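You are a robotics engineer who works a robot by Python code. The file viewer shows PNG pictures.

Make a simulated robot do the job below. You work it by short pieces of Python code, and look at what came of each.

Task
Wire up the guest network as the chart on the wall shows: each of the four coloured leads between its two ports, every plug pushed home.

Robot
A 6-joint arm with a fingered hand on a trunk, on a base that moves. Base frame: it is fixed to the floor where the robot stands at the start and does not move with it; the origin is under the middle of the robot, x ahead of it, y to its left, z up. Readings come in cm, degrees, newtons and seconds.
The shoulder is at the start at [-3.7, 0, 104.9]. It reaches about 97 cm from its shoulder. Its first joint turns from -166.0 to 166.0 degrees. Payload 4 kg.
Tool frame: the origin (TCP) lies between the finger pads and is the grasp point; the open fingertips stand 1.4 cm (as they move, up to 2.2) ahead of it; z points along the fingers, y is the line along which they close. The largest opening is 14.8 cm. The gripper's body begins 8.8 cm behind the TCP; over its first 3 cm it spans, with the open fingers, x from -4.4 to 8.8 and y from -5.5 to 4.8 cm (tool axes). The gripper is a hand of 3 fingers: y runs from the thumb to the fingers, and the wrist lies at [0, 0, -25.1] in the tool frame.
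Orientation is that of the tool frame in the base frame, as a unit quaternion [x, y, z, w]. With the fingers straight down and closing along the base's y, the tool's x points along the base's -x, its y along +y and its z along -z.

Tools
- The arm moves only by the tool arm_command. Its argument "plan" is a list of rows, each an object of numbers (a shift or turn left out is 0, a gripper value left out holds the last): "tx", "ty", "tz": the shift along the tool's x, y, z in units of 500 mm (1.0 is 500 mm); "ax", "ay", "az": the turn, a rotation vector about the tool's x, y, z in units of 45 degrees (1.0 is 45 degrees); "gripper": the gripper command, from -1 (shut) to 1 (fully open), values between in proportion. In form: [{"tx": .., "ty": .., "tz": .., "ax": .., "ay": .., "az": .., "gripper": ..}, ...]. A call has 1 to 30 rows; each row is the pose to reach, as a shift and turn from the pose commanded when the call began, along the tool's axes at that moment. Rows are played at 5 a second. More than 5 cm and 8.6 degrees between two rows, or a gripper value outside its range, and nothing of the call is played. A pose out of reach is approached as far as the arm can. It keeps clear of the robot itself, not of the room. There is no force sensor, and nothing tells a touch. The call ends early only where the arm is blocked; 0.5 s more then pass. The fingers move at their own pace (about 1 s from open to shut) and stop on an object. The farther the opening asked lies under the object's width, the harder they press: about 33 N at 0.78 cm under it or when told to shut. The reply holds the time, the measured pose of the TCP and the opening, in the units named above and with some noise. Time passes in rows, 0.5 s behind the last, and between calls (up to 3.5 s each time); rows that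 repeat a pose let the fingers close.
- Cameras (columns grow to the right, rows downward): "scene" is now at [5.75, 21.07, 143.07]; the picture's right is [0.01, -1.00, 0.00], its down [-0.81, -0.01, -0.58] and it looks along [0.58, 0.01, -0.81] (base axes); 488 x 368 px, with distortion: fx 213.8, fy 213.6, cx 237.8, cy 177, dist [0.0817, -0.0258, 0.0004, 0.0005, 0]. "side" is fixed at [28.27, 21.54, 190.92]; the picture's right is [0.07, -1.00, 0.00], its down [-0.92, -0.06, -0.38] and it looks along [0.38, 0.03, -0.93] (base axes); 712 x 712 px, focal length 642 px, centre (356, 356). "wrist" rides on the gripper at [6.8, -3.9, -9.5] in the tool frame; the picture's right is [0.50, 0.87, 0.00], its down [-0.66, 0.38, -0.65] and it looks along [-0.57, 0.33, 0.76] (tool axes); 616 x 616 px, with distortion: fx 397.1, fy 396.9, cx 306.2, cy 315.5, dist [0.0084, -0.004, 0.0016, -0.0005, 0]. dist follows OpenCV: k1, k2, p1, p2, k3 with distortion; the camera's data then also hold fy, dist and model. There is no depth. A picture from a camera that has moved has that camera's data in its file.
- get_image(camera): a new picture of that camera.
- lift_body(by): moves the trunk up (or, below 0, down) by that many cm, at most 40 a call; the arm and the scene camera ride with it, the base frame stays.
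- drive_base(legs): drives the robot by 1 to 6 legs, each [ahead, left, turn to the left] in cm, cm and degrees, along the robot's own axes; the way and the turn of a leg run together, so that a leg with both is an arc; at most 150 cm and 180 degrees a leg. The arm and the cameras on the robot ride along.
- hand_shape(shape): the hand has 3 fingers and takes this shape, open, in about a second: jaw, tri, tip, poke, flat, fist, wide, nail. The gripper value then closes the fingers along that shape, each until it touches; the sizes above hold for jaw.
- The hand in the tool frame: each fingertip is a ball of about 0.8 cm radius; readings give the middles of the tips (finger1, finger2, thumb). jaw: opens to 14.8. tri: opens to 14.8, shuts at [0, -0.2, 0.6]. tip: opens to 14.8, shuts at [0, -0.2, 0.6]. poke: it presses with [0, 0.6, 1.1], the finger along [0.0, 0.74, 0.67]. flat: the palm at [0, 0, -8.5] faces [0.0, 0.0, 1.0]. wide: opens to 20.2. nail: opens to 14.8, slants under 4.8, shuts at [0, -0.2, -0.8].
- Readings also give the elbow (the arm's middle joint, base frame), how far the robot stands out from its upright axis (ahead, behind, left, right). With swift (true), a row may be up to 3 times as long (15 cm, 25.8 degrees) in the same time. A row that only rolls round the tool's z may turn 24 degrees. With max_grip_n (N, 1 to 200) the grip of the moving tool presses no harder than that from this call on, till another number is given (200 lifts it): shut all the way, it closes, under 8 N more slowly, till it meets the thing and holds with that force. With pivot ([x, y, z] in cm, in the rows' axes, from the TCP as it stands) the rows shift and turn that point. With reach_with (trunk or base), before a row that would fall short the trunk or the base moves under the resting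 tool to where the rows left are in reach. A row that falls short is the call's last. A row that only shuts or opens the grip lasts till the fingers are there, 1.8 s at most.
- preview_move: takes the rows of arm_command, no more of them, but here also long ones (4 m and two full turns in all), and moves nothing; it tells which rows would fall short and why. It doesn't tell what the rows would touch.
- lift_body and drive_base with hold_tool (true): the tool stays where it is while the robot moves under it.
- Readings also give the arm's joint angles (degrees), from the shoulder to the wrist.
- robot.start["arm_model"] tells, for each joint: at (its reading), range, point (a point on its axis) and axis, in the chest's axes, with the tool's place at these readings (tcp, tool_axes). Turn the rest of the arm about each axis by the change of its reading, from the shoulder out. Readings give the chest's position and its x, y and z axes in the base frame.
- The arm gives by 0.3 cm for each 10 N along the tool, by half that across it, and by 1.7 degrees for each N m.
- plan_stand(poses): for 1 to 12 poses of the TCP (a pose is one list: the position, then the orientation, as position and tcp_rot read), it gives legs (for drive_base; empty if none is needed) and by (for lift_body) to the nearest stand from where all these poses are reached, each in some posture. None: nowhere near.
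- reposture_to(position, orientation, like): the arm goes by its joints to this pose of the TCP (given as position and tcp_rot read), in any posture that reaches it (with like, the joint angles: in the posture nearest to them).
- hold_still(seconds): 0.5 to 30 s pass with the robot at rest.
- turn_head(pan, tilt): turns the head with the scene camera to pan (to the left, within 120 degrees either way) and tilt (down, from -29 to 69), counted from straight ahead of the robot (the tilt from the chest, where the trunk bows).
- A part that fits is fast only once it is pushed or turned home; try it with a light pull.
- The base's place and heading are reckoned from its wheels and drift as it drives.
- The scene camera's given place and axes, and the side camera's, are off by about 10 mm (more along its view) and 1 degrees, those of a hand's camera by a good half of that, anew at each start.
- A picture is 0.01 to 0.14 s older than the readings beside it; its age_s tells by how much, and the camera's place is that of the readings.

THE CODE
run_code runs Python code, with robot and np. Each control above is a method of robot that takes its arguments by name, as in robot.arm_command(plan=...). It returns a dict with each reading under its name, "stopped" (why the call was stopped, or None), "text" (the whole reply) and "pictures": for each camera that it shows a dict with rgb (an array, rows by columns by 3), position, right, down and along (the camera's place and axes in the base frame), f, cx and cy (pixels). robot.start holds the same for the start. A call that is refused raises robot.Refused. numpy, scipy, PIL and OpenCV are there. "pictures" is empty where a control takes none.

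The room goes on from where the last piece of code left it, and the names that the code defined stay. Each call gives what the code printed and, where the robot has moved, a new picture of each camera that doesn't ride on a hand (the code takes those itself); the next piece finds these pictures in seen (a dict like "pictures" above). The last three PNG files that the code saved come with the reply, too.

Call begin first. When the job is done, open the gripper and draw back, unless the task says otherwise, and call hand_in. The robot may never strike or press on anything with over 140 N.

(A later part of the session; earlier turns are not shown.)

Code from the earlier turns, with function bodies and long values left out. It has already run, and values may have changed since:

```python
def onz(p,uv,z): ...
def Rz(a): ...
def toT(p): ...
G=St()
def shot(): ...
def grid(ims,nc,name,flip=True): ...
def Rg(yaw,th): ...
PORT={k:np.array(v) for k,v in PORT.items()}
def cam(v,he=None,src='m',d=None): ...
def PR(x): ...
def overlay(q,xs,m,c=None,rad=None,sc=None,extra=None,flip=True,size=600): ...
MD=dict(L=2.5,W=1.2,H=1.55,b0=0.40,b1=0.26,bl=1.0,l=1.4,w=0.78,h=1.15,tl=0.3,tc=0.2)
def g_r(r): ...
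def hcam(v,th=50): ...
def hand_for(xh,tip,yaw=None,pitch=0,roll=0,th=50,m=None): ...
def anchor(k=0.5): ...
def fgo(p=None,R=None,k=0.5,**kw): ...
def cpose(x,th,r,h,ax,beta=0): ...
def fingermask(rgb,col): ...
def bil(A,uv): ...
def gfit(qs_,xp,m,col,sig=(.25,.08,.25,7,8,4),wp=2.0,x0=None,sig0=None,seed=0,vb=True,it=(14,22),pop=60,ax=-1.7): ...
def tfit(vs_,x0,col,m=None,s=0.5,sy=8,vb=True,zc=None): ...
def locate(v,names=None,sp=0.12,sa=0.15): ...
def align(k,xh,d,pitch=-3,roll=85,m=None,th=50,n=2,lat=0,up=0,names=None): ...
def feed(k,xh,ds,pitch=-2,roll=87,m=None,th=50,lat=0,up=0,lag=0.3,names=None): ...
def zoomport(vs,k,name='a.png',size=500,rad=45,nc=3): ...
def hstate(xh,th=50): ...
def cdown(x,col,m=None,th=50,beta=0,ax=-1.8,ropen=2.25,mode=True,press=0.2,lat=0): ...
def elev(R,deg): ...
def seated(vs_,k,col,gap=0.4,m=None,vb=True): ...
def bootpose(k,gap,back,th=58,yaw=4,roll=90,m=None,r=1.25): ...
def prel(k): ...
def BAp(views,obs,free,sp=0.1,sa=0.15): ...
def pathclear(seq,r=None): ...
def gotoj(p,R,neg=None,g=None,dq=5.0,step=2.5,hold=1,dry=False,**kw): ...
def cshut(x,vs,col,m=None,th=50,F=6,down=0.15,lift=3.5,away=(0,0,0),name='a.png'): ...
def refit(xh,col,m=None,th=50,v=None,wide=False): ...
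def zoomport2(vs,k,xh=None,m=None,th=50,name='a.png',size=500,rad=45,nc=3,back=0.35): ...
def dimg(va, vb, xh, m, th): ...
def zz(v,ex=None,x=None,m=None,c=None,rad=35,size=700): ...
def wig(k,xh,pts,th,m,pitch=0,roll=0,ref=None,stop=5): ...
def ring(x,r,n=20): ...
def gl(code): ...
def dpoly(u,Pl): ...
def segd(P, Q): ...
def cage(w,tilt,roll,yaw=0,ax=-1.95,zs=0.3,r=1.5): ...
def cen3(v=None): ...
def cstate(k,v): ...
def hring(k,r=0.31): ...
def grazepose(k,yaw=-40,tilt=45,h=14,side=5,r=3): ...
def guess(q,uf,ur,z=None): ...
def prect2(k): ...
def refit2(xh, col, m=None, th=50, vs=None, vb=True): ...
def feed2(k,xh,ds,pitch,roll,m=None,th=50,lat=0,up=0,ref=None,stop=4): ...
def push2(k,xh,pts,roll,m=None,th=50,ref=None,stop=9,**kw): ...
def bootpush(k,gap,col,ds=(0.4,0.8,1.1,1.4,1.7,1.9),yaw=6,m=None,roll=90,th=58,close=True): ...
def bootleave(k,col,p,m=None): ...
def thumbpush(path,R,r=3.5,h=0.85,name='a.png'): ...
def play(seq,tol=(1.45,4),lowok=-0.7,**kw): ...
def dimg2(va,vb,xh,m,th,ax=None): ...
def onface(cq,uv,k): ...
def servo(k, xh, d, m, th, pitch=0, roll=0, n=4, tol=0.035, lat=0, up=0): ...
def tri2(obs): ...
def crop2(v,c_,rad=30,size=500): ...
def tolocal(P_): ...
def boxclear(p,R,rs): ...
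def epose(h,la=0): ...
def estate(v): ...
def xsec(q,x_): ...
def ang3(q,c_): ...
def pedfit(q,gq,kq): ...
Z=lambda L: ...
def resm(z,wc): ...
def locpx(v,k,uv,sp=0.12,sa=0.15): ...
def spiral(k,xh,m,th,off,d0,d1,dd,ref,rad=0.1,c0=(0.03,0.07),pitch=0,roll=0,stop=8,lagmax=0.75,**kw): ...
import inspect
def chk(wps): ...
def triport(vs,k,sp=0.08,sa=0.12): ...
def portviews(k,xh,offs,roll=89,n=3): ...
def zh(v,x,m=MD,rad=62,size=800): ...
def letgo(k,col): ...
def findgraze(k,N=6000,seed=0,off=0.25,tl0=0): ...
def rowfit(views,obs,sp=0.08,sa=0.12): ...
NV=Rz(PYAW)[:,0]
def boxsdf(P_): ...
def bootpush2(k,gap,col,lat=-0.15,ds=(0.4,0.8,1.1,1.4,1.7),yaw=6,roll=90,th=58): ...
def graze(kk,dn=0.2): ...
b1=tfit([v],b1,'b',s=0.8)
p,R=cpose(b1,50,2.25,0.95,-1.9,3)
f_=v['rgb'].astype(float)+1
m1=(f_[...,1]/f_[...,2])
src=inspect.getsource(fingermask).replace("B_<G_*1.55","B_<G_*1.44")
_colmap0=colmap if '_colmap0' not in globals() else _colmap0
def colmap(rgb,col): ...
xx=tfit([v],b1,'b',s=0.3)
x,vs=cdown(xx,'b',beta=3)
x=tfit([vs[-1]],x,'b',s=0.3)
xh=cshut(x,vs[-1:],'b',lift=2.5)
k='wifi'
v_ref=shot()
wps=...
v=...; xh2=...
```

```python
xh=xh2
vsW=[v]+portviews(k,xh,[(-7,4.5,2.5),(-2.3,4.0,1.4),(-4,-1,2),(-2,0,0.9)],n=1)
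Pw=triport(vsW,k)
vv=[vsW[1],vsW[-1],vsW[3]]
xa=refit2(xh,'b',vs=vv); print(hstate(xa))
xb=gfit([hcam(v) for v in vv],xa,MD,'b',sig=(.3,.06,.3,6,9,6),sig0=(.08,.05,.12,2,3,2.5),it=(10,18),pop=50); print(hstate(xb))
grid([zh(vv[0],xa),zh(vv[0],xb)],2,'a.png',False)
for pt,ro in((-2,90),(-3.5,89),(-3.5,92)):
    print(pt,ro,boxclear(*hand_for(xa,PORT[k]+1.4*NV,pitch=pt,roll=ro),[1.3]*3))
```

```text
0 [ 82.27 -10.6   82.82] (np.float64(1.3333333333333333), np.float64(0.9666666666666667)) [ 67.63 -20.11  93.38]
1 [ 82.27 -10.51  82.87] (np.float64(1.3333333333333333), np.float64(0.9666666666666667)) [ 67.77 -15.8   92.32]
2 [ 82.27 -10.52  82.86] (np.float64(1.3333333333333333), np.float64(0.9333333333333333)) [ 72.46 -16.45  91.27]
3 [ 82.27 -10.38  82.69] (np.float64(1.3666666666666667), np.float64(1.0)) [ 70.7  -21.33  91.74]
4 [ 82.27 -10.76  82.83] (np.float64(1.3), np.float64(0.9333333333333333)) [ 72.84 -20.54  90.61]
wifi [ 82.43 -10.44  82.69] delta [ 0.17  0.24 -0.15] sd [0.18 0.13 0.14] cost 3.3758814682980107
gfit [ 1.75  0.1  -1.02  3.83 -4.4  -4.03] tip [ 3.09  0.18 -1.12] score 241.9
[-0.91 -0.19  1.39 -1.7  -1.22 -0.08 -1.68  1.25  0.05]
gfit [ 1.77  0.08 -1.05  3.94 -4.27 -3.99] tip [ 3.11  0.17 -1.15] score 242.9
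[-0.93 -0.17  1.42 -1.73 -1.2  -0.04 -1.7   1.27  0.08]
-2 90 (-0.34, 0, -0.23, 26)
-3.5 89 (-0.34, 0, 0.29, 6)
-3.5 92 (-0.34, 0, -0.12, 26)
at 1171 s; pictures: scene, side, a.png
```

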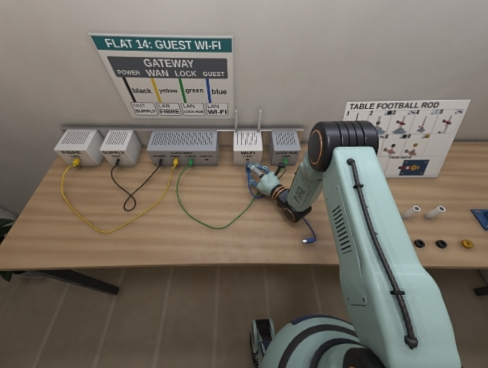

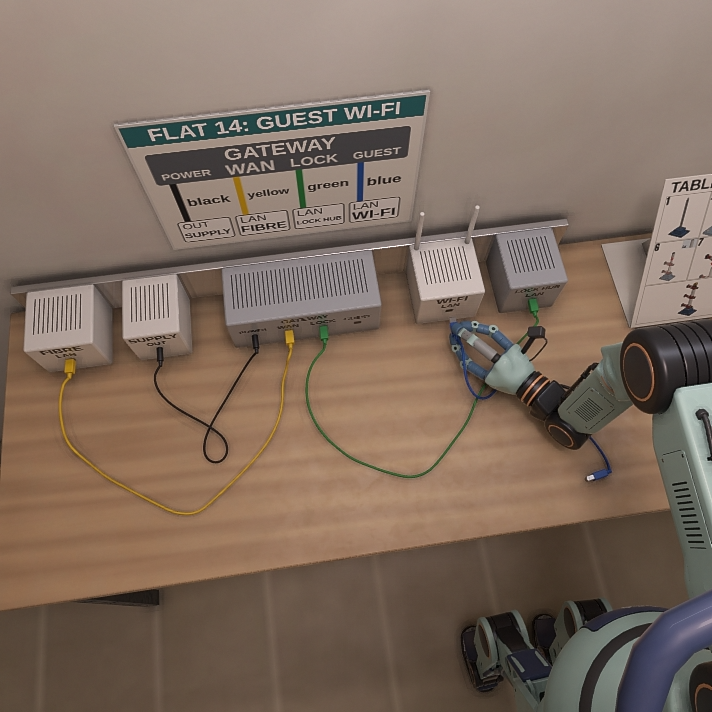

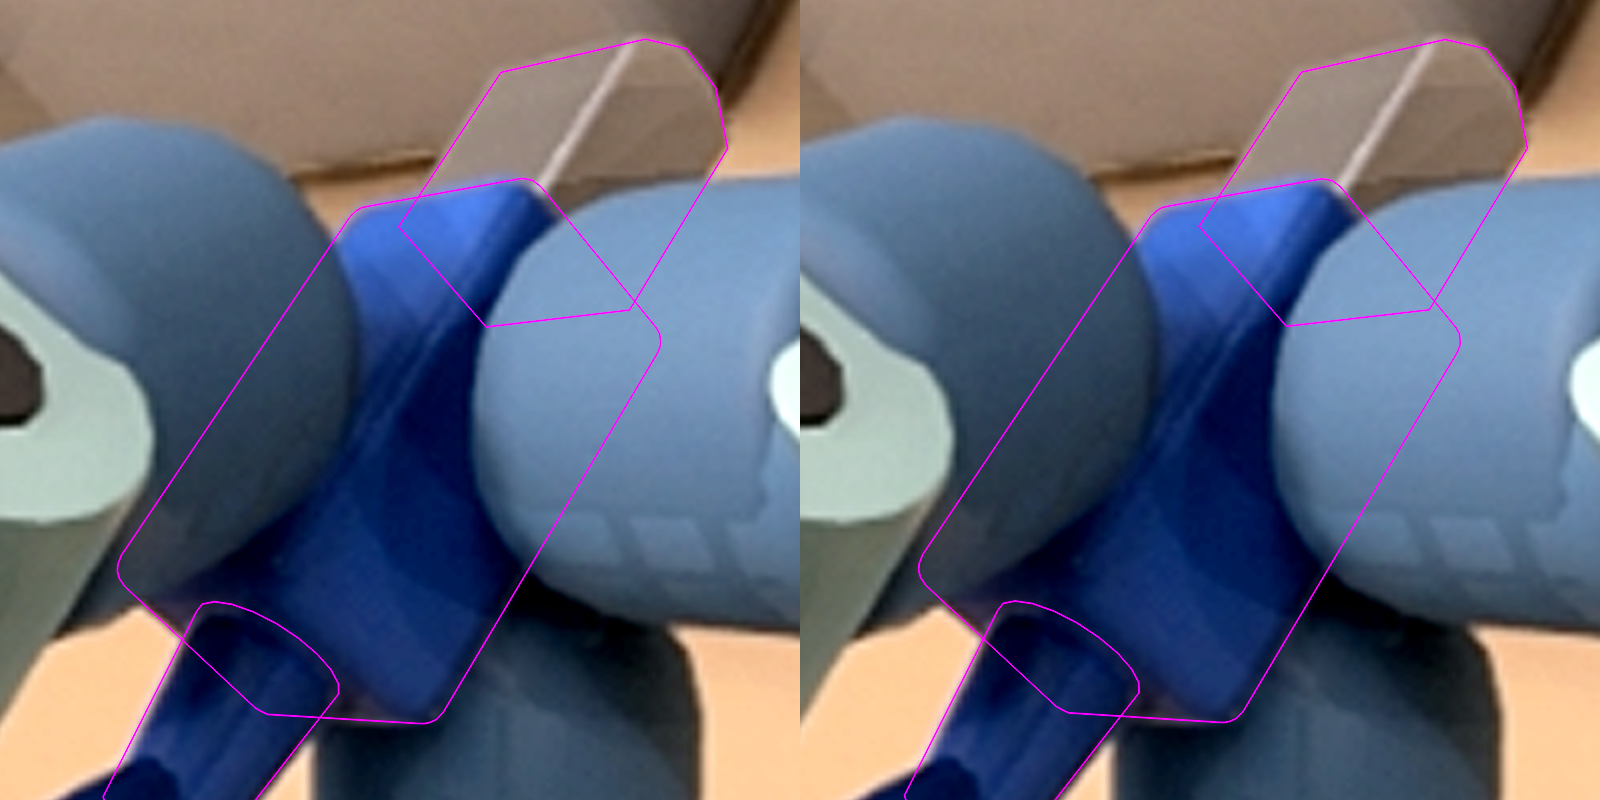

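```python
PORT['wifi']=np.array([82.29,-10.55,82.80]); xh=(xa+xb)/2
v=align(k,xh,-1.3,pitch=-4,roll=89,up=0.3,n=1,names=[k])
v=align(k,xh,-1.1,pitch=-4,roll=89,n=2,names=[k])
vs=feed(k,xh,[-0.5,-0.15],pitch=-4,roll=89,names=[k])
print(dimg(vv[1],vs[-1],xh,MD,50))
grid([zz(q,[prect2(k)],c=PORT[k]-0.3*NV,rad=40,size=600) for q in (v,vs[0],vs[1])],3,'a.png',False)
```

```text
rel [-1.21  0.17  0.41] [-0.03 -4.23 88.97] ['wifi'] [-0.06  0.12  0.07] meas-cmd [0.15 0.05 0.06]
rel [-1.05  0.04  0.06] [-0.08 -3.74 88.89] ['wifi'] [ 0.05 -0.01  0.06] meas-cmd [-0.    0.05 -0.01]
rel [-1.16 -0.08  0.02] [-0.07 -3.78 89.45] ['wifi'] [ 0.02 -0.    0.02] meas-cmd [-0.08 -0.07 -0.01]
-0.5 [-0.51  0.05 -0.05] [-0.07 -4.34 89.03] ['wifi'] w 1.25
-0.15 [-0.08 -0.02 -0.09] [-0.04 -4.24 88.94] [] w 1.25
(array([0, 0]), 1.0)
at 1175 s; pictures: scene, side, a.png
```

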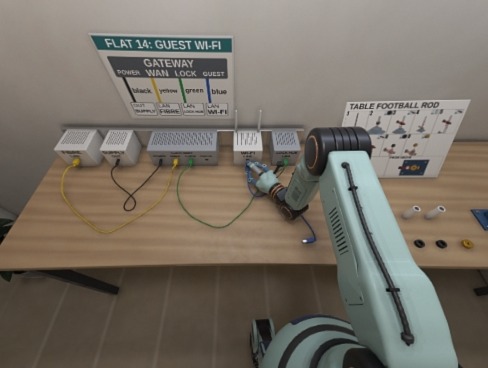

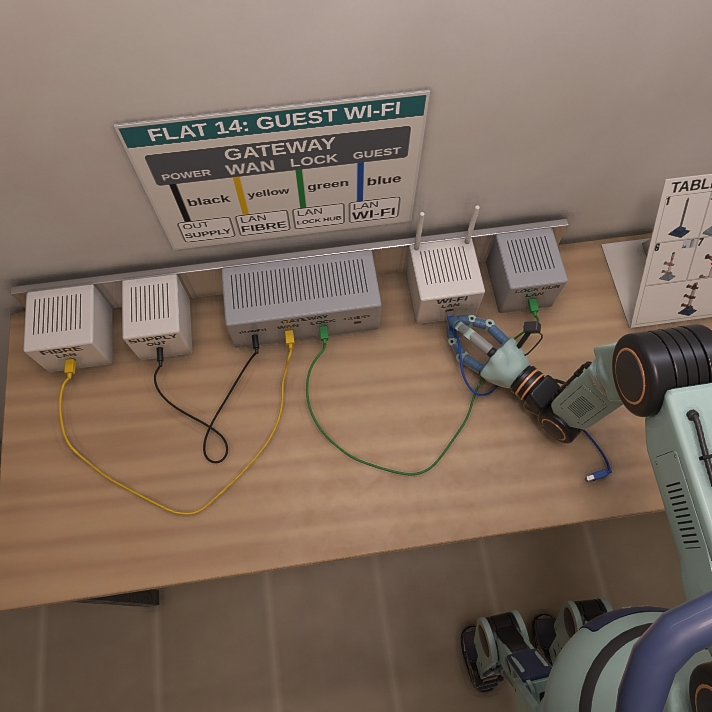

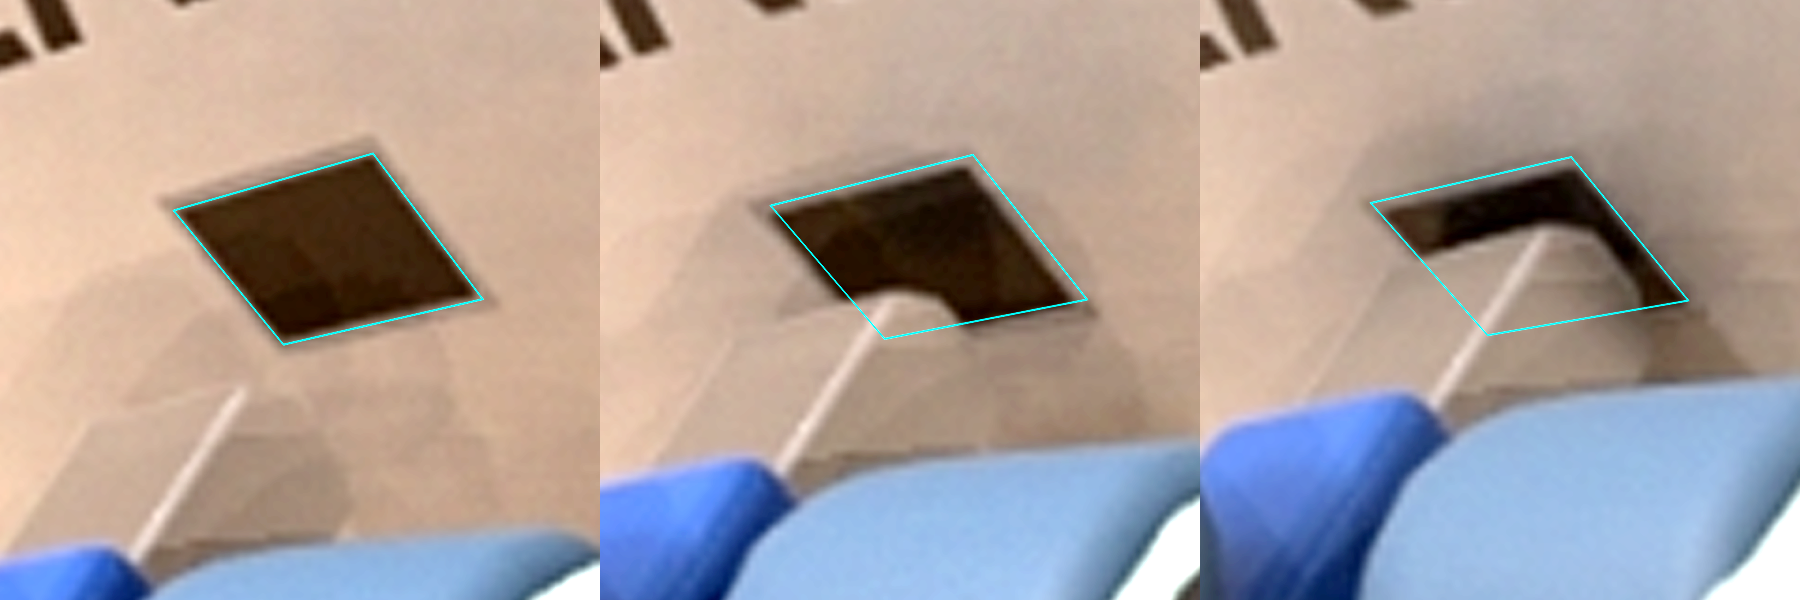

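```python
v0=vs[-1]
o=feed2(k,xh,[-0.1,0.05,0.2,0.35,0.5,0.7],-4,91,lat=0.0,ref=v0)
grid([zz(q,None,c=PORT[k]-0.3*NV,rad=40,size=500) for q in o],3,'a.png',False)
```

```text
-0.1 [-0.01 -0.06 -0.16] [ 0.09 -4.28 90.86] 0 w 1.25 (array([0, 0]), 1.0)
0.05 [ 0.1   0.06 -0.09] [ 0.05 -4.27 90.97] 0 w 1.25 (array([0, 0]), 1.0)
0.2 [ 0.09  0.01 -0.01] [ 0.07 -4.24 90.98] 0 w 1.25 (array([0, 1]), 0.99)
0.35 [ 0.3  -0.04 -0.17] [ 0.03 -4.27 90.96] 0 w 1.25 (array([0, 1]), 0.99)
0.5 [ 0.45 -0.05 -0.14] [ 0.24 -4.23 90.97] 0 w 1.25 (array([0, 2]), 0.99)
0.7 [ 0.46 -0.02 -0.18] [ 0.09 -4.36 90.94] 0 w 1.25 (array([-1,  4]), 0.98)
slip
at 1179 s; pictures: scene, side, a.png
```

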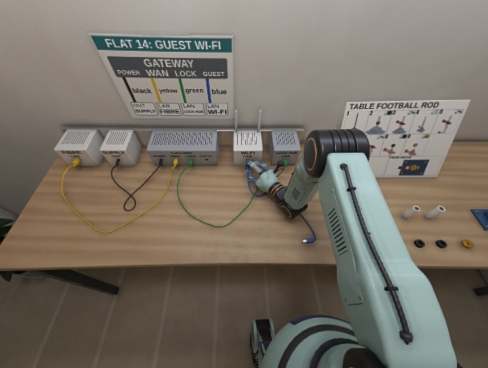

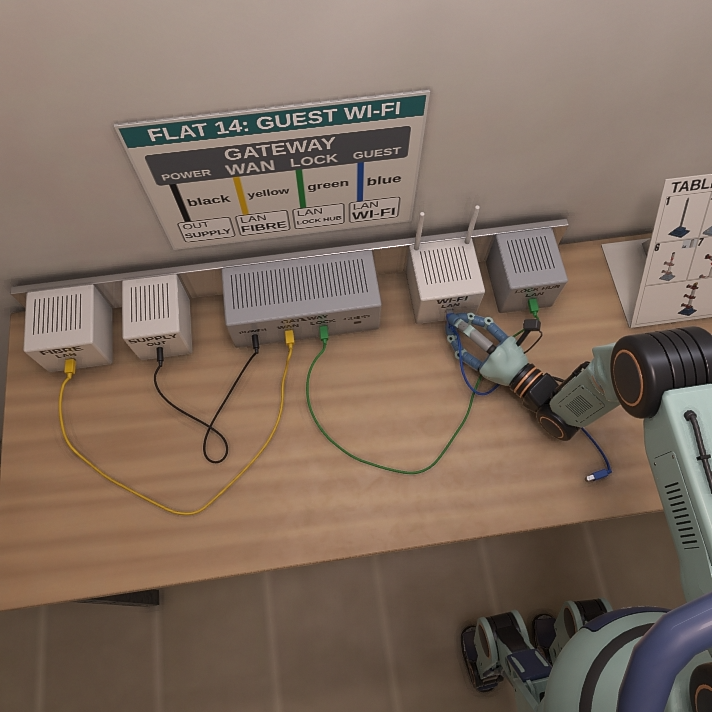

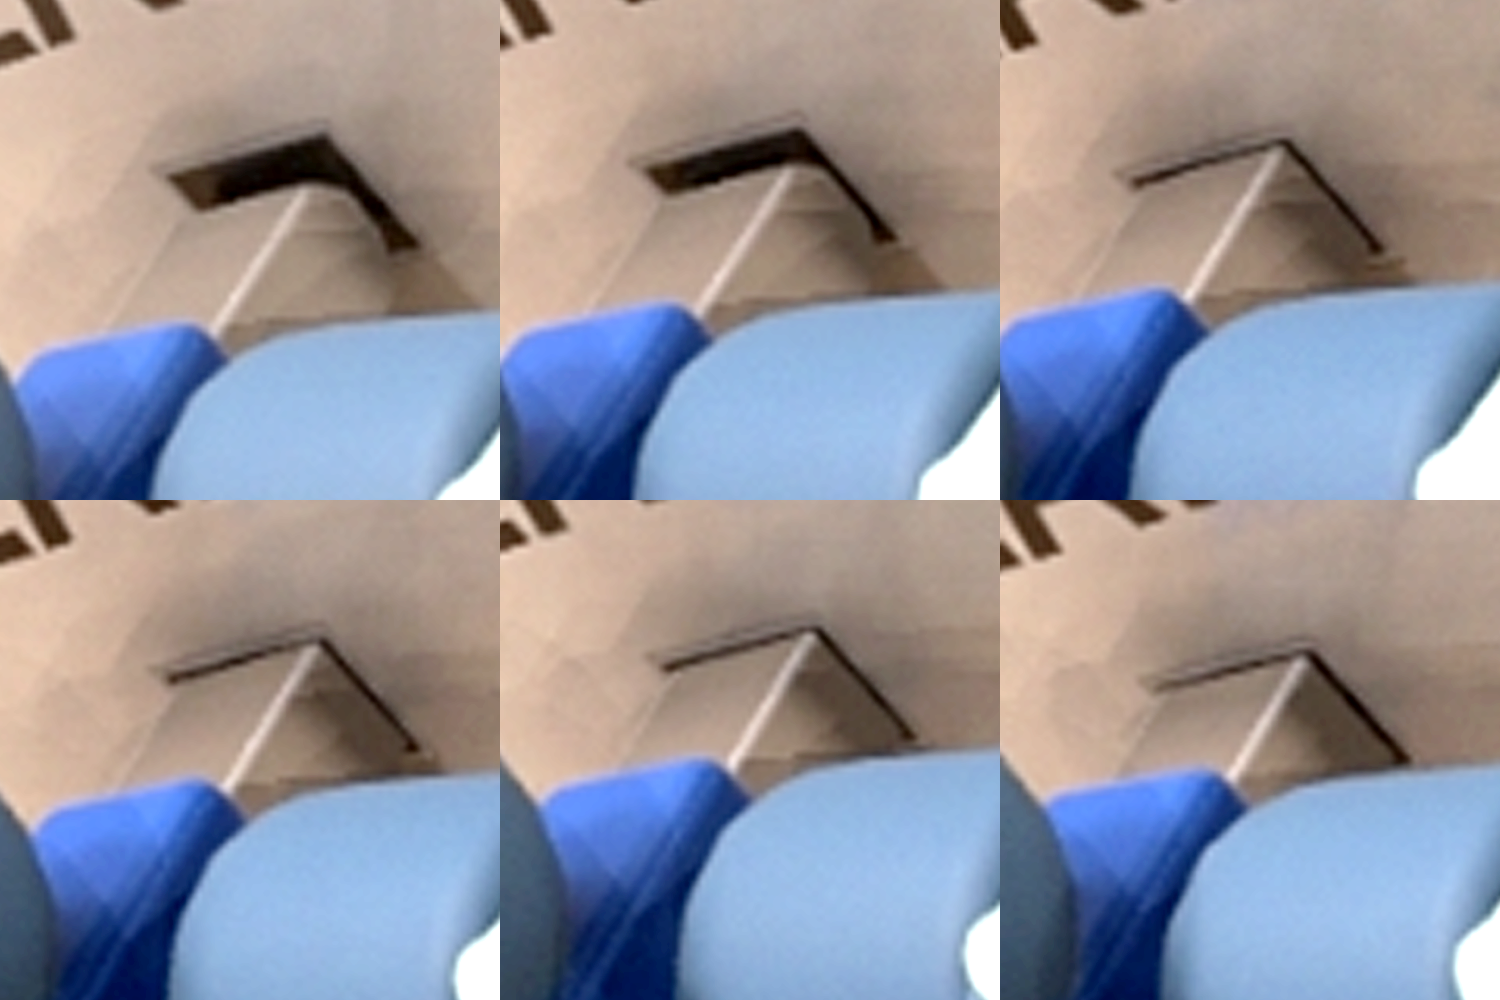

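```python
o=push2(k,xh,[(0.75,-0.03,-0.03,-3.2),(0.95,-0.03,-0.03,-3),(1.15,-0.03,-0.03,-3),(1.4,-0.03,-0.03,-3),(1.1,-0.03,-0.03,-3)],90.7,ref=v0,max_grip_n=12,stop=12)
grid([zz(q,None,c=PORT[k]-0.8*NV,rad=60,size=500) for q in o],3,'a.png',False)
```

```text
(0.75, -0.03, -0.03, -3.2) [ 0.57 -0.22 -0.02] [-0.1  -3.38 90.46] 0 w 1.14 (array([0, 5]), 0.97)
(0.95, -0.03, -0.03, -3) [ 0.78 -0.07 -0.18] [-0.12 -3.4  90.49] 0 w 1.13 (array([0, 5]), 0.97)
(1.15, -0.03, -0.03, -3) [ 0.85 -0.31 -0.02] [-0.07 -3.43 90.45] 0 w 1.14 (array([-1,  6]), 0.97)
(1.4, -0.03, -0.03, -3) [ 1.04 -0.22 -0.19] [-0.01 -3.46 90.34] 0 w 1.13 (array([-2,  8]), 0.96)
(1.1, -0.03, -0.03, -3) [ 1.06 -0.28 -0.14] [-0.21 -3.43 90.39] 0 w 1.13 (array([-1,  7]), 0.96)
at 1182 s; pictures: scene, side, a.png
```

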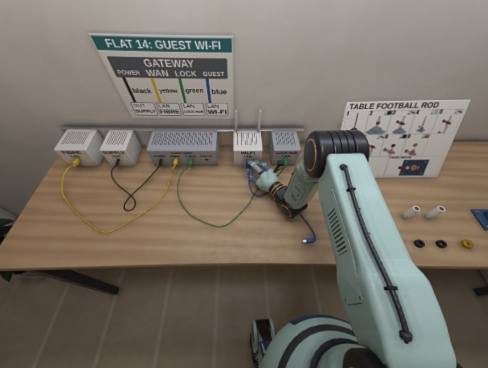

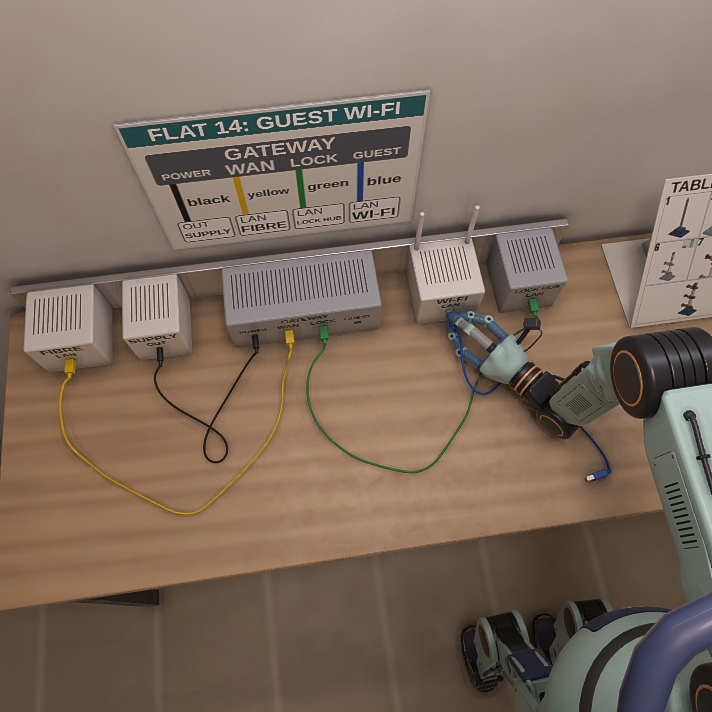

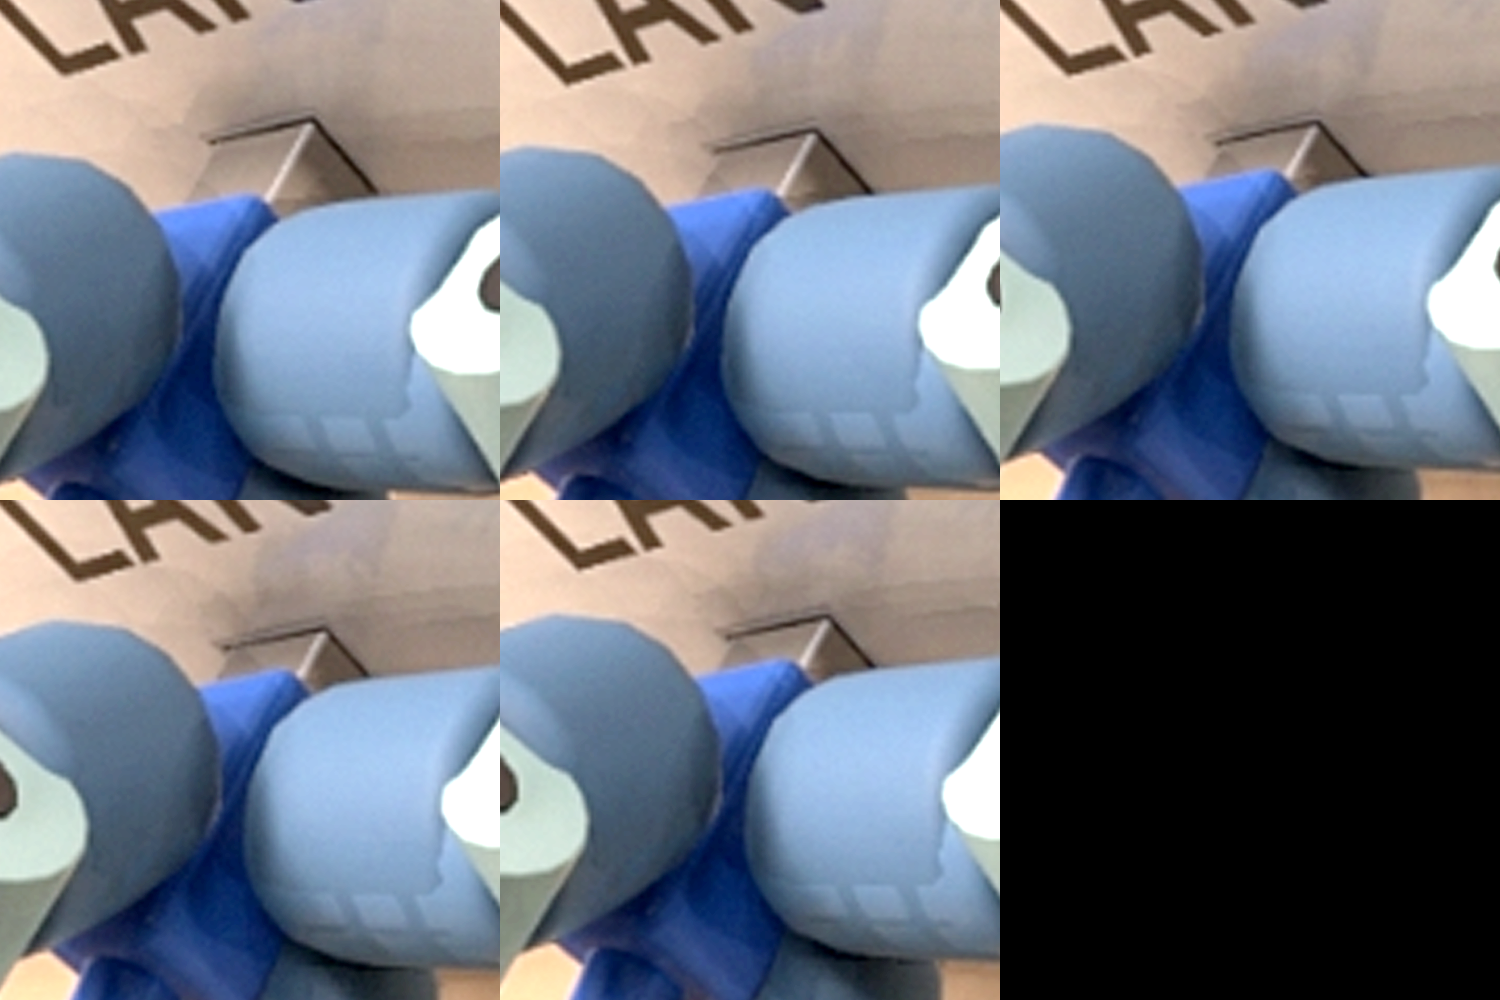

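```python
gap,xs_=letgo(k,'b')
```

```text
wifi gap 0.55 off [0.03 0.11] ang [-2.43  0.17 88.82]
wifi gap 0.55 off [0.01 0.02] ang [-0.71 -0.52 89.  ]
at 1186 s; pictures: scene, side, a.png
```

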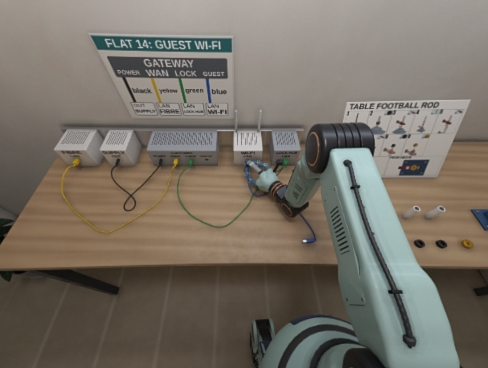

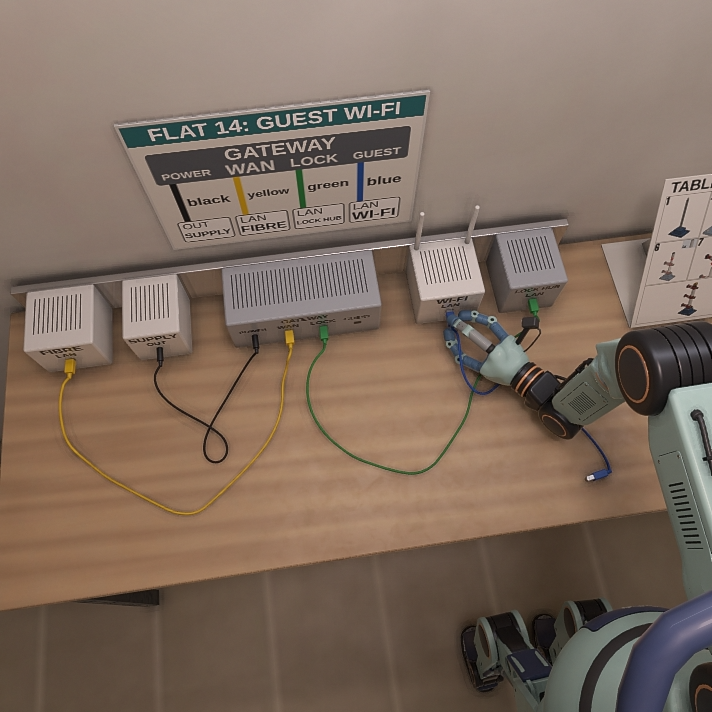

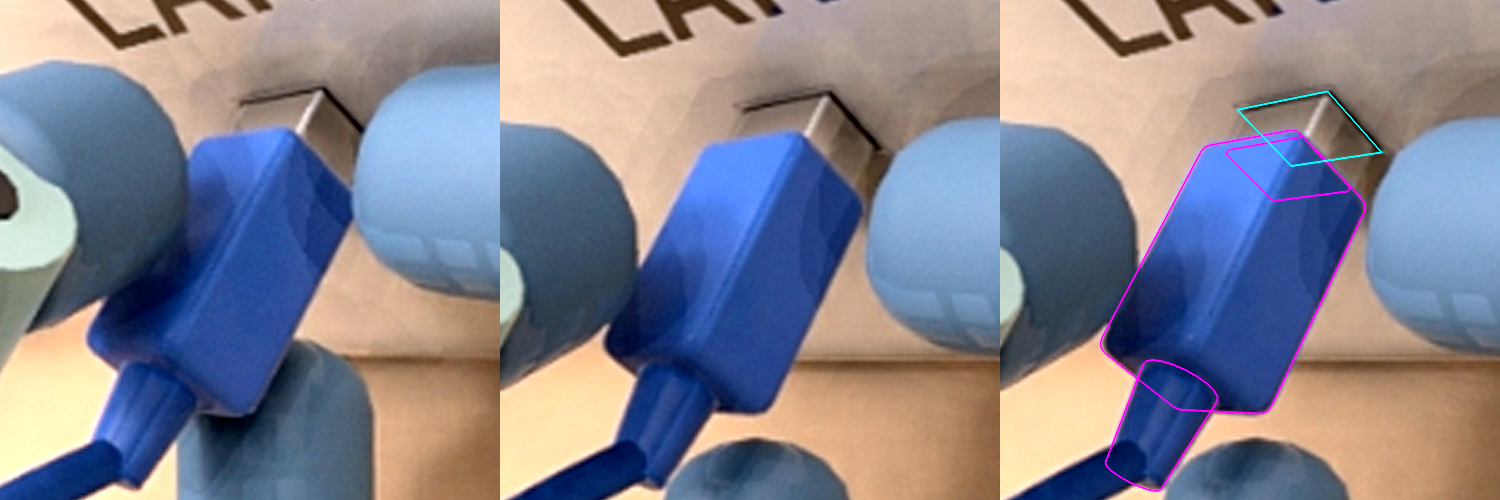

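```python
pb,vs=bootpush2(k,0.53,'b',lat=-0.27,ds=(0.4,0.8,1.1,1.4,1.7))
grid([zz(q,None,c=PORT[k]-1.8*NV,rad=80,size=450) for q in vs],4,'a.png',False)
```

```text
(2.11, 0, 0.2, 6) (1.64, 0, -0.36, 6)
off [-0.08 -0.15 -0.05] ['guest']
w 0.23 [-0.15 -0.02 -0.13]
0.4 [ 0.2   0.1  -0.07] lag 0.20 w 0.23 1
0.8 [ 0.33 -0.03 -0.05] lag 0.47 w 0.16 1
1.1 [ 0.45  0.11 -0.04] lag 0.65 w 0.18 1
1.4 [ 0.86  0.05 -0.08] lag 0.54 w 0.21 1
1.7 [ 0.85 -0.07 -0.04] lag 0.85 w 0.21 1
at 1194 s; pictures: scene, side, a.png
```

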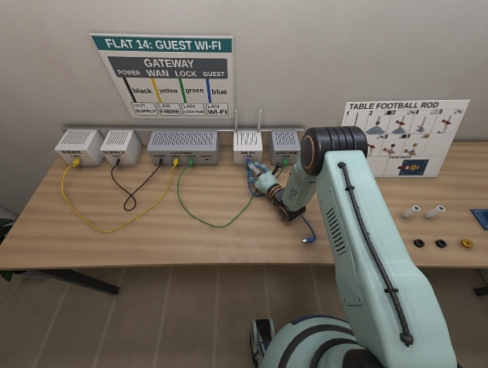

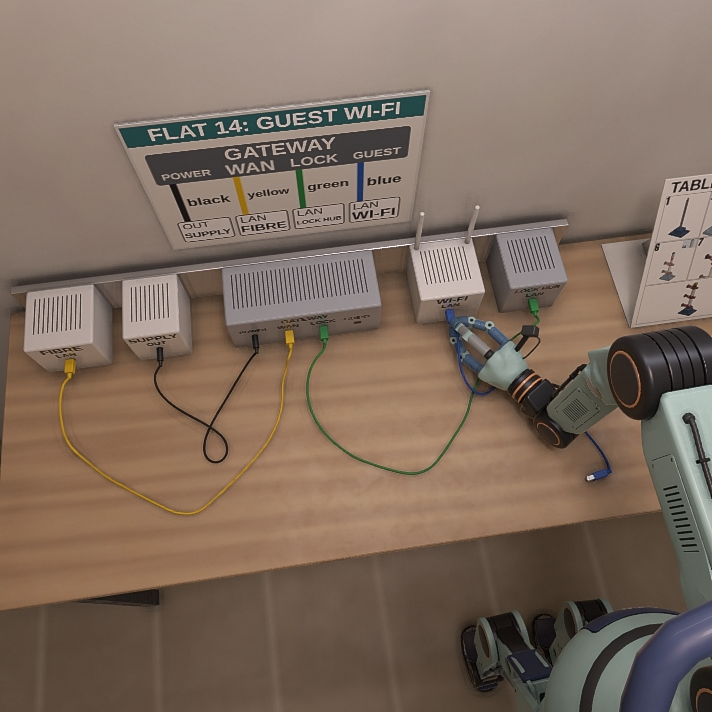

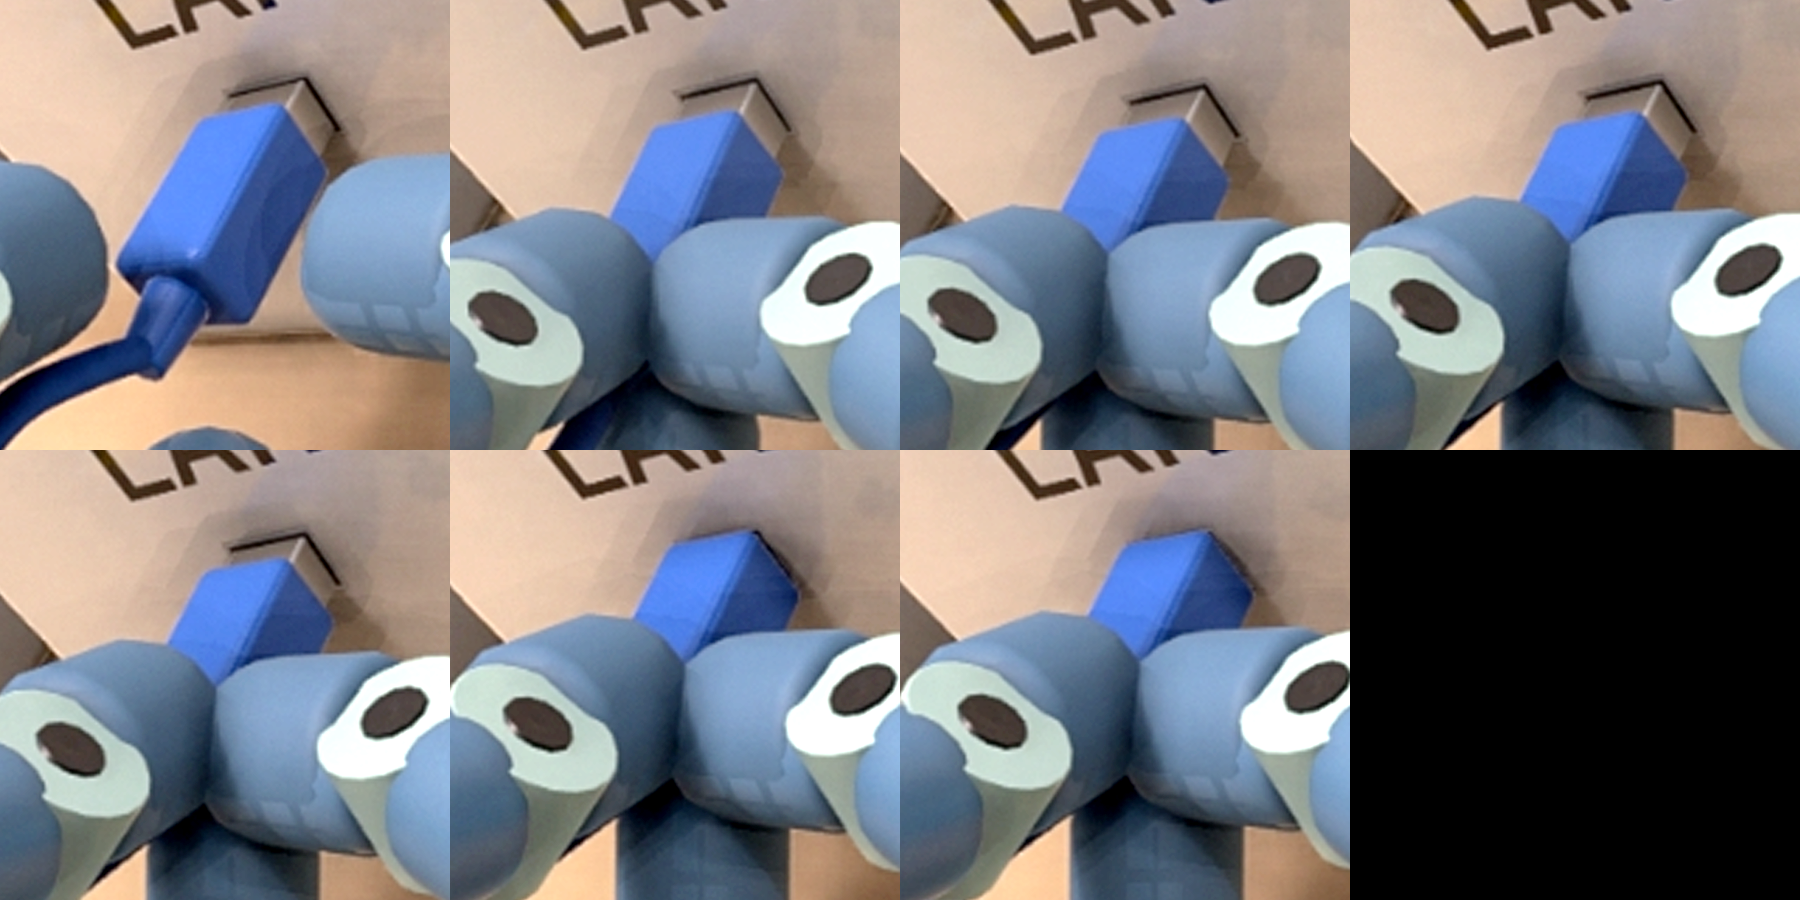

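```python
gap=bootleave(k,'b',pb+0.15*NV)
```

```text
unload [ 0.   -0.07 -0.14]
wifi gap -0.04 off [ 0.07 -0.04] ang [-1.5   1.11 88.75]
wifi gap -0.01 off [ 0.01 -0.01] ang [-0.58  0.12 88.98]
wifi gap -0.01 off [ 0.04 -0.03] ang [-0.33  0.14 89.1 ]
at 1199 s; pictures: scene, side, a.png
```

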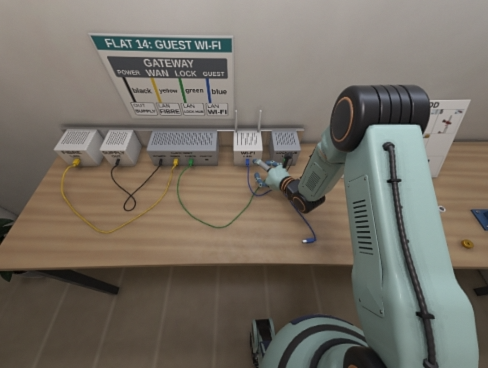

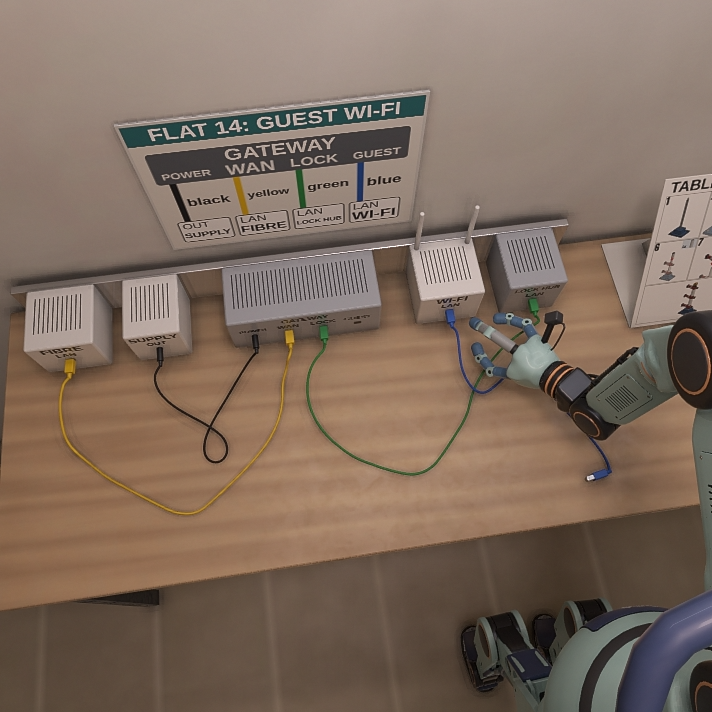

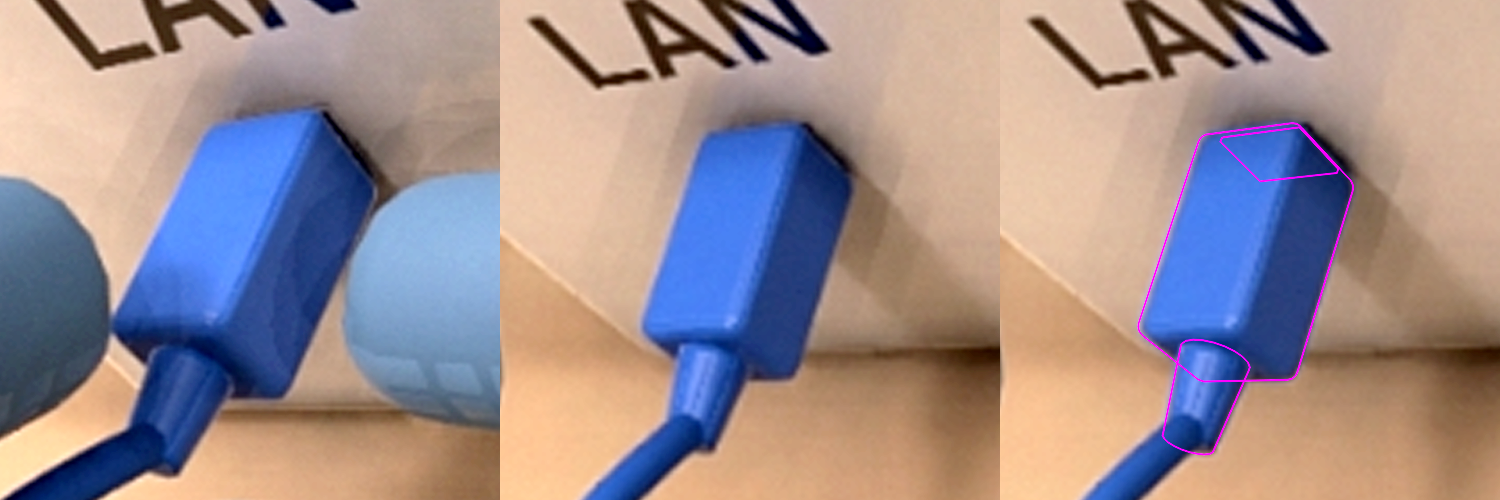

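```python
qd=toT(seen['side']); b2=guess(qd,(594,476),(605,473)); b2[:2]+=[-0.7,-0.2]; print(b2)
fgo(G.p+[-3,0,5],step=1.5,v=False)
p,R=cpose(b2,50,2.25,0.95,-1.9,3)
wps=[((66,-20,92),Rg(65,48)),(p+[0,0,5]-3*Rz(b2[3])[:,0]+1.0*Rz(b2[3])[:,1],R)]
if chk(wps):
    for a,b in wps: fgo(a,b,g=g_r(2.8),step=2,astep=5,v=False)
    fgo(hold=2); v=shot()
    grid([v['rgb'],overlay(cam(v),b2,MD,size=616,flip=False)],2,'a.png',False)
```

```text
[ 48.54 -29.75  78.71  96.55   0.     0.  ]
True 3.5 [ 14.  37.   0. 117. -97. -49.  87.] elbow 126 box 7.9 low 9.0
True 3.4 [  38.   49.    0.  115. -136.  -61.   67.] elbow 118 box 13.6 low 5.3
at [ 48.1  -34.42  85.33] err [0.01 0.01 0.  ] ang 0.05 w 3.81 q [38.2, 49.1, 0.0, 114.6, -135.8, -60.8, 67.4]
at 1209 s; pictures: scene, side, a.png
```

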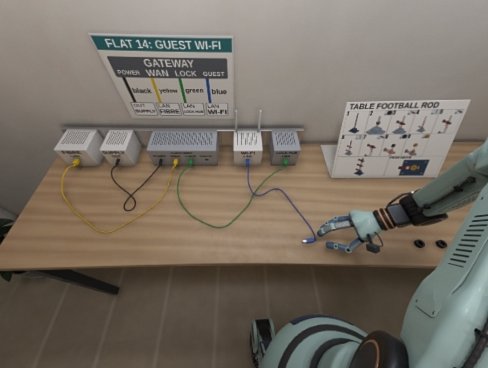

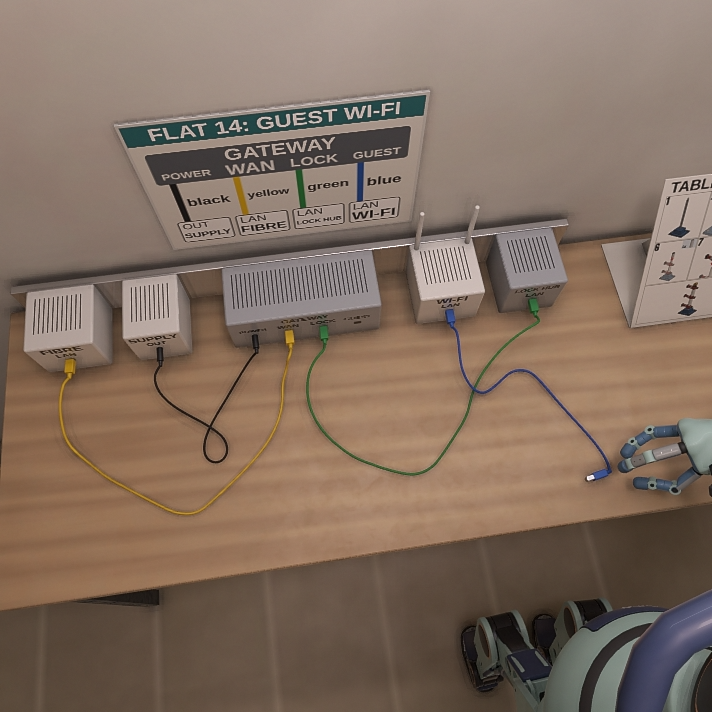

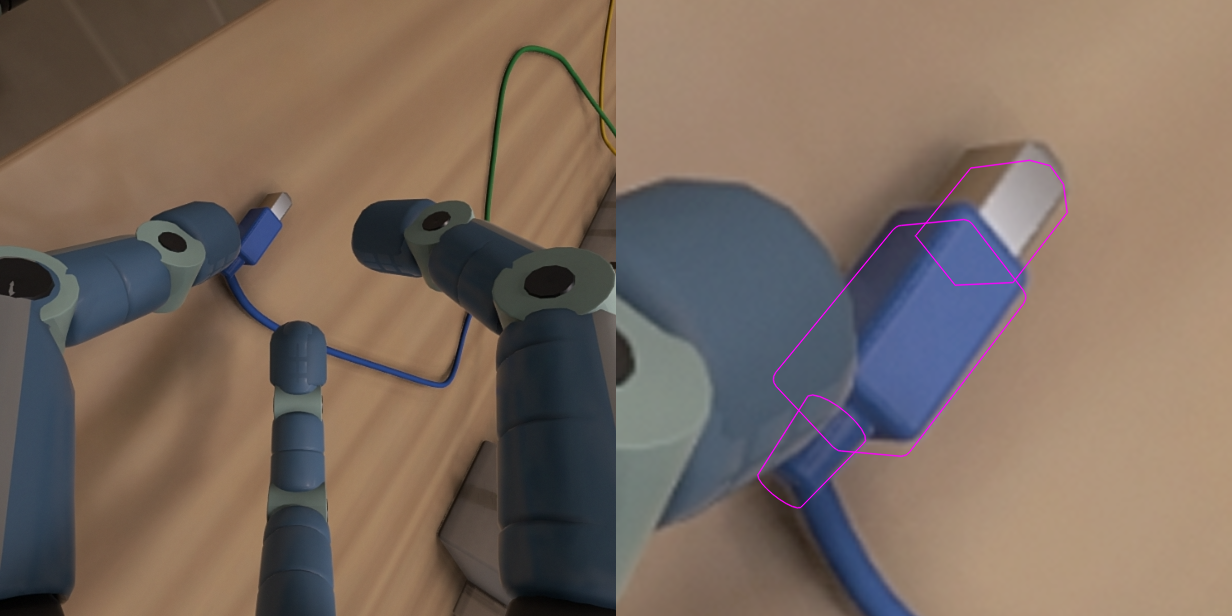

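```python
xx=tfit([v],b2,'b',s=0.5)
for uv in((230,285),(250,315),(280,330),(335,352)): print((onz(cam(v),uv,78.3)-xx[:3])@PR(xx))
x,vs=cdown(xx,'b',beta=3)
x=tfit([vs[-1]],x,'b',s=0.3)
grid([vs[-1]['rgb'],overlay(cam(vs[-1]),x,MD,size=616,flip=False)],2,'a.png',False)
```

```text
gfit [ 48.4  -29.59  78.71  98.94   0.     0.  ] tip [ 48.19 -28.26  78.71] score 320.6
[-3.61 -0.76 -0.41]
[-4.04 -2.58 -0.41]
[-3.56 -4.64 -0.41]
[-2.21 -9.05 -0.41]
gfit [ 48.32 -29.71  78.71  98.72   0.     0.  ] tip [ 48.12 -28.38  78.71] score 398.2
down [ 0.13 -0.15  0.13] [ 0.   -0.19  2.69 -2.18 -2.08  0.19 -2.1   1.76  0.22]
gfit [ 48.55 -29.8   78.71  98.48   0.     0.  ] tip [ 48.35 -28.47  78.71] score 386.7
at 1212 s; pictures: scene, side, a.png
```

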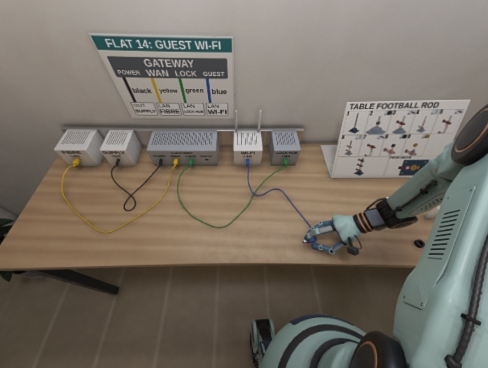

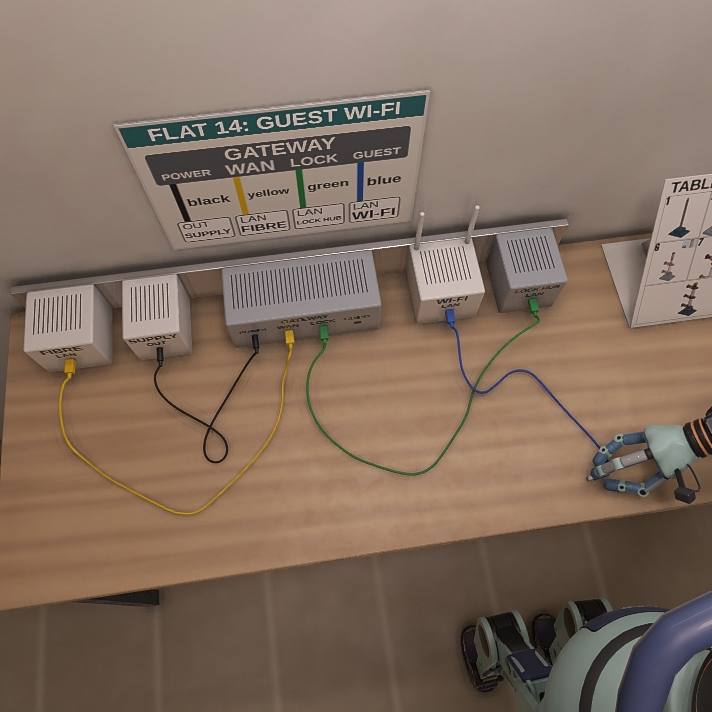

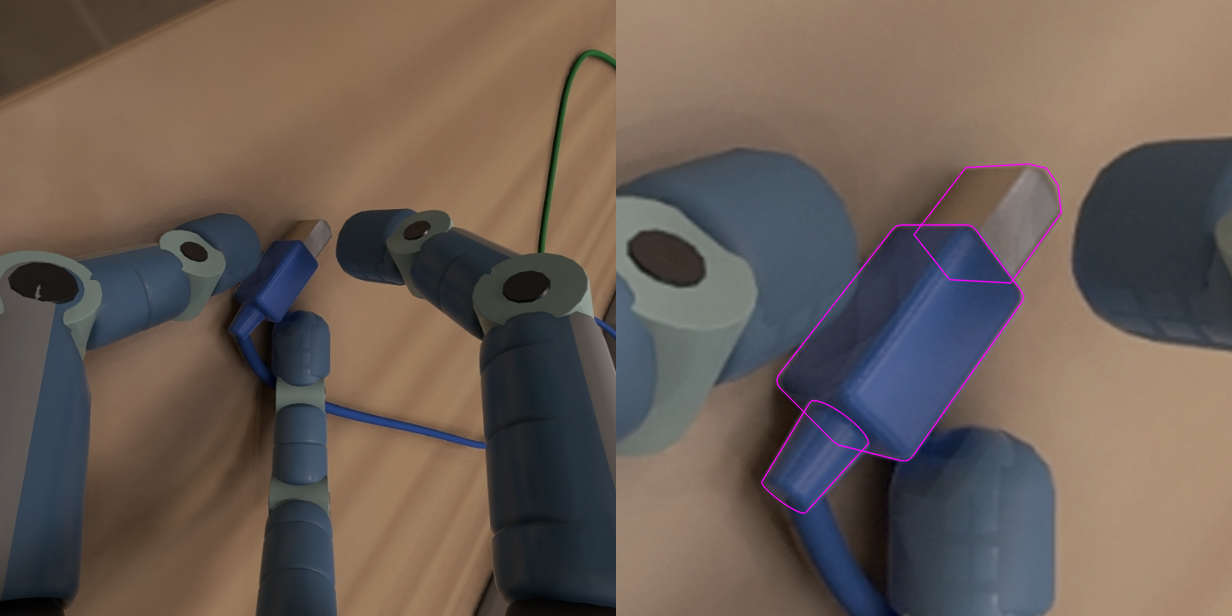

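```python
xh=cshut(x,vs[-1:],'b',lift=2.5)
```

```text
shut 1.0 [ 0.14 -0.09  0.01] [-1.01  0.04  1.58 -1.69 -1.39  0.47 -1.63  1.16  0.34]
gfit [ 1.63 -0.5  -1.09 -8.49 -3.69 -5.12] tip [ 2.96 -0.7  -1.18] score 191.9
1.0 [-1.03  0.3   1.39 -1.34 -1.13  0.13 -1.76  1.39  0.2 ]
at 1216 s; pictures: scene, side, a.png
```

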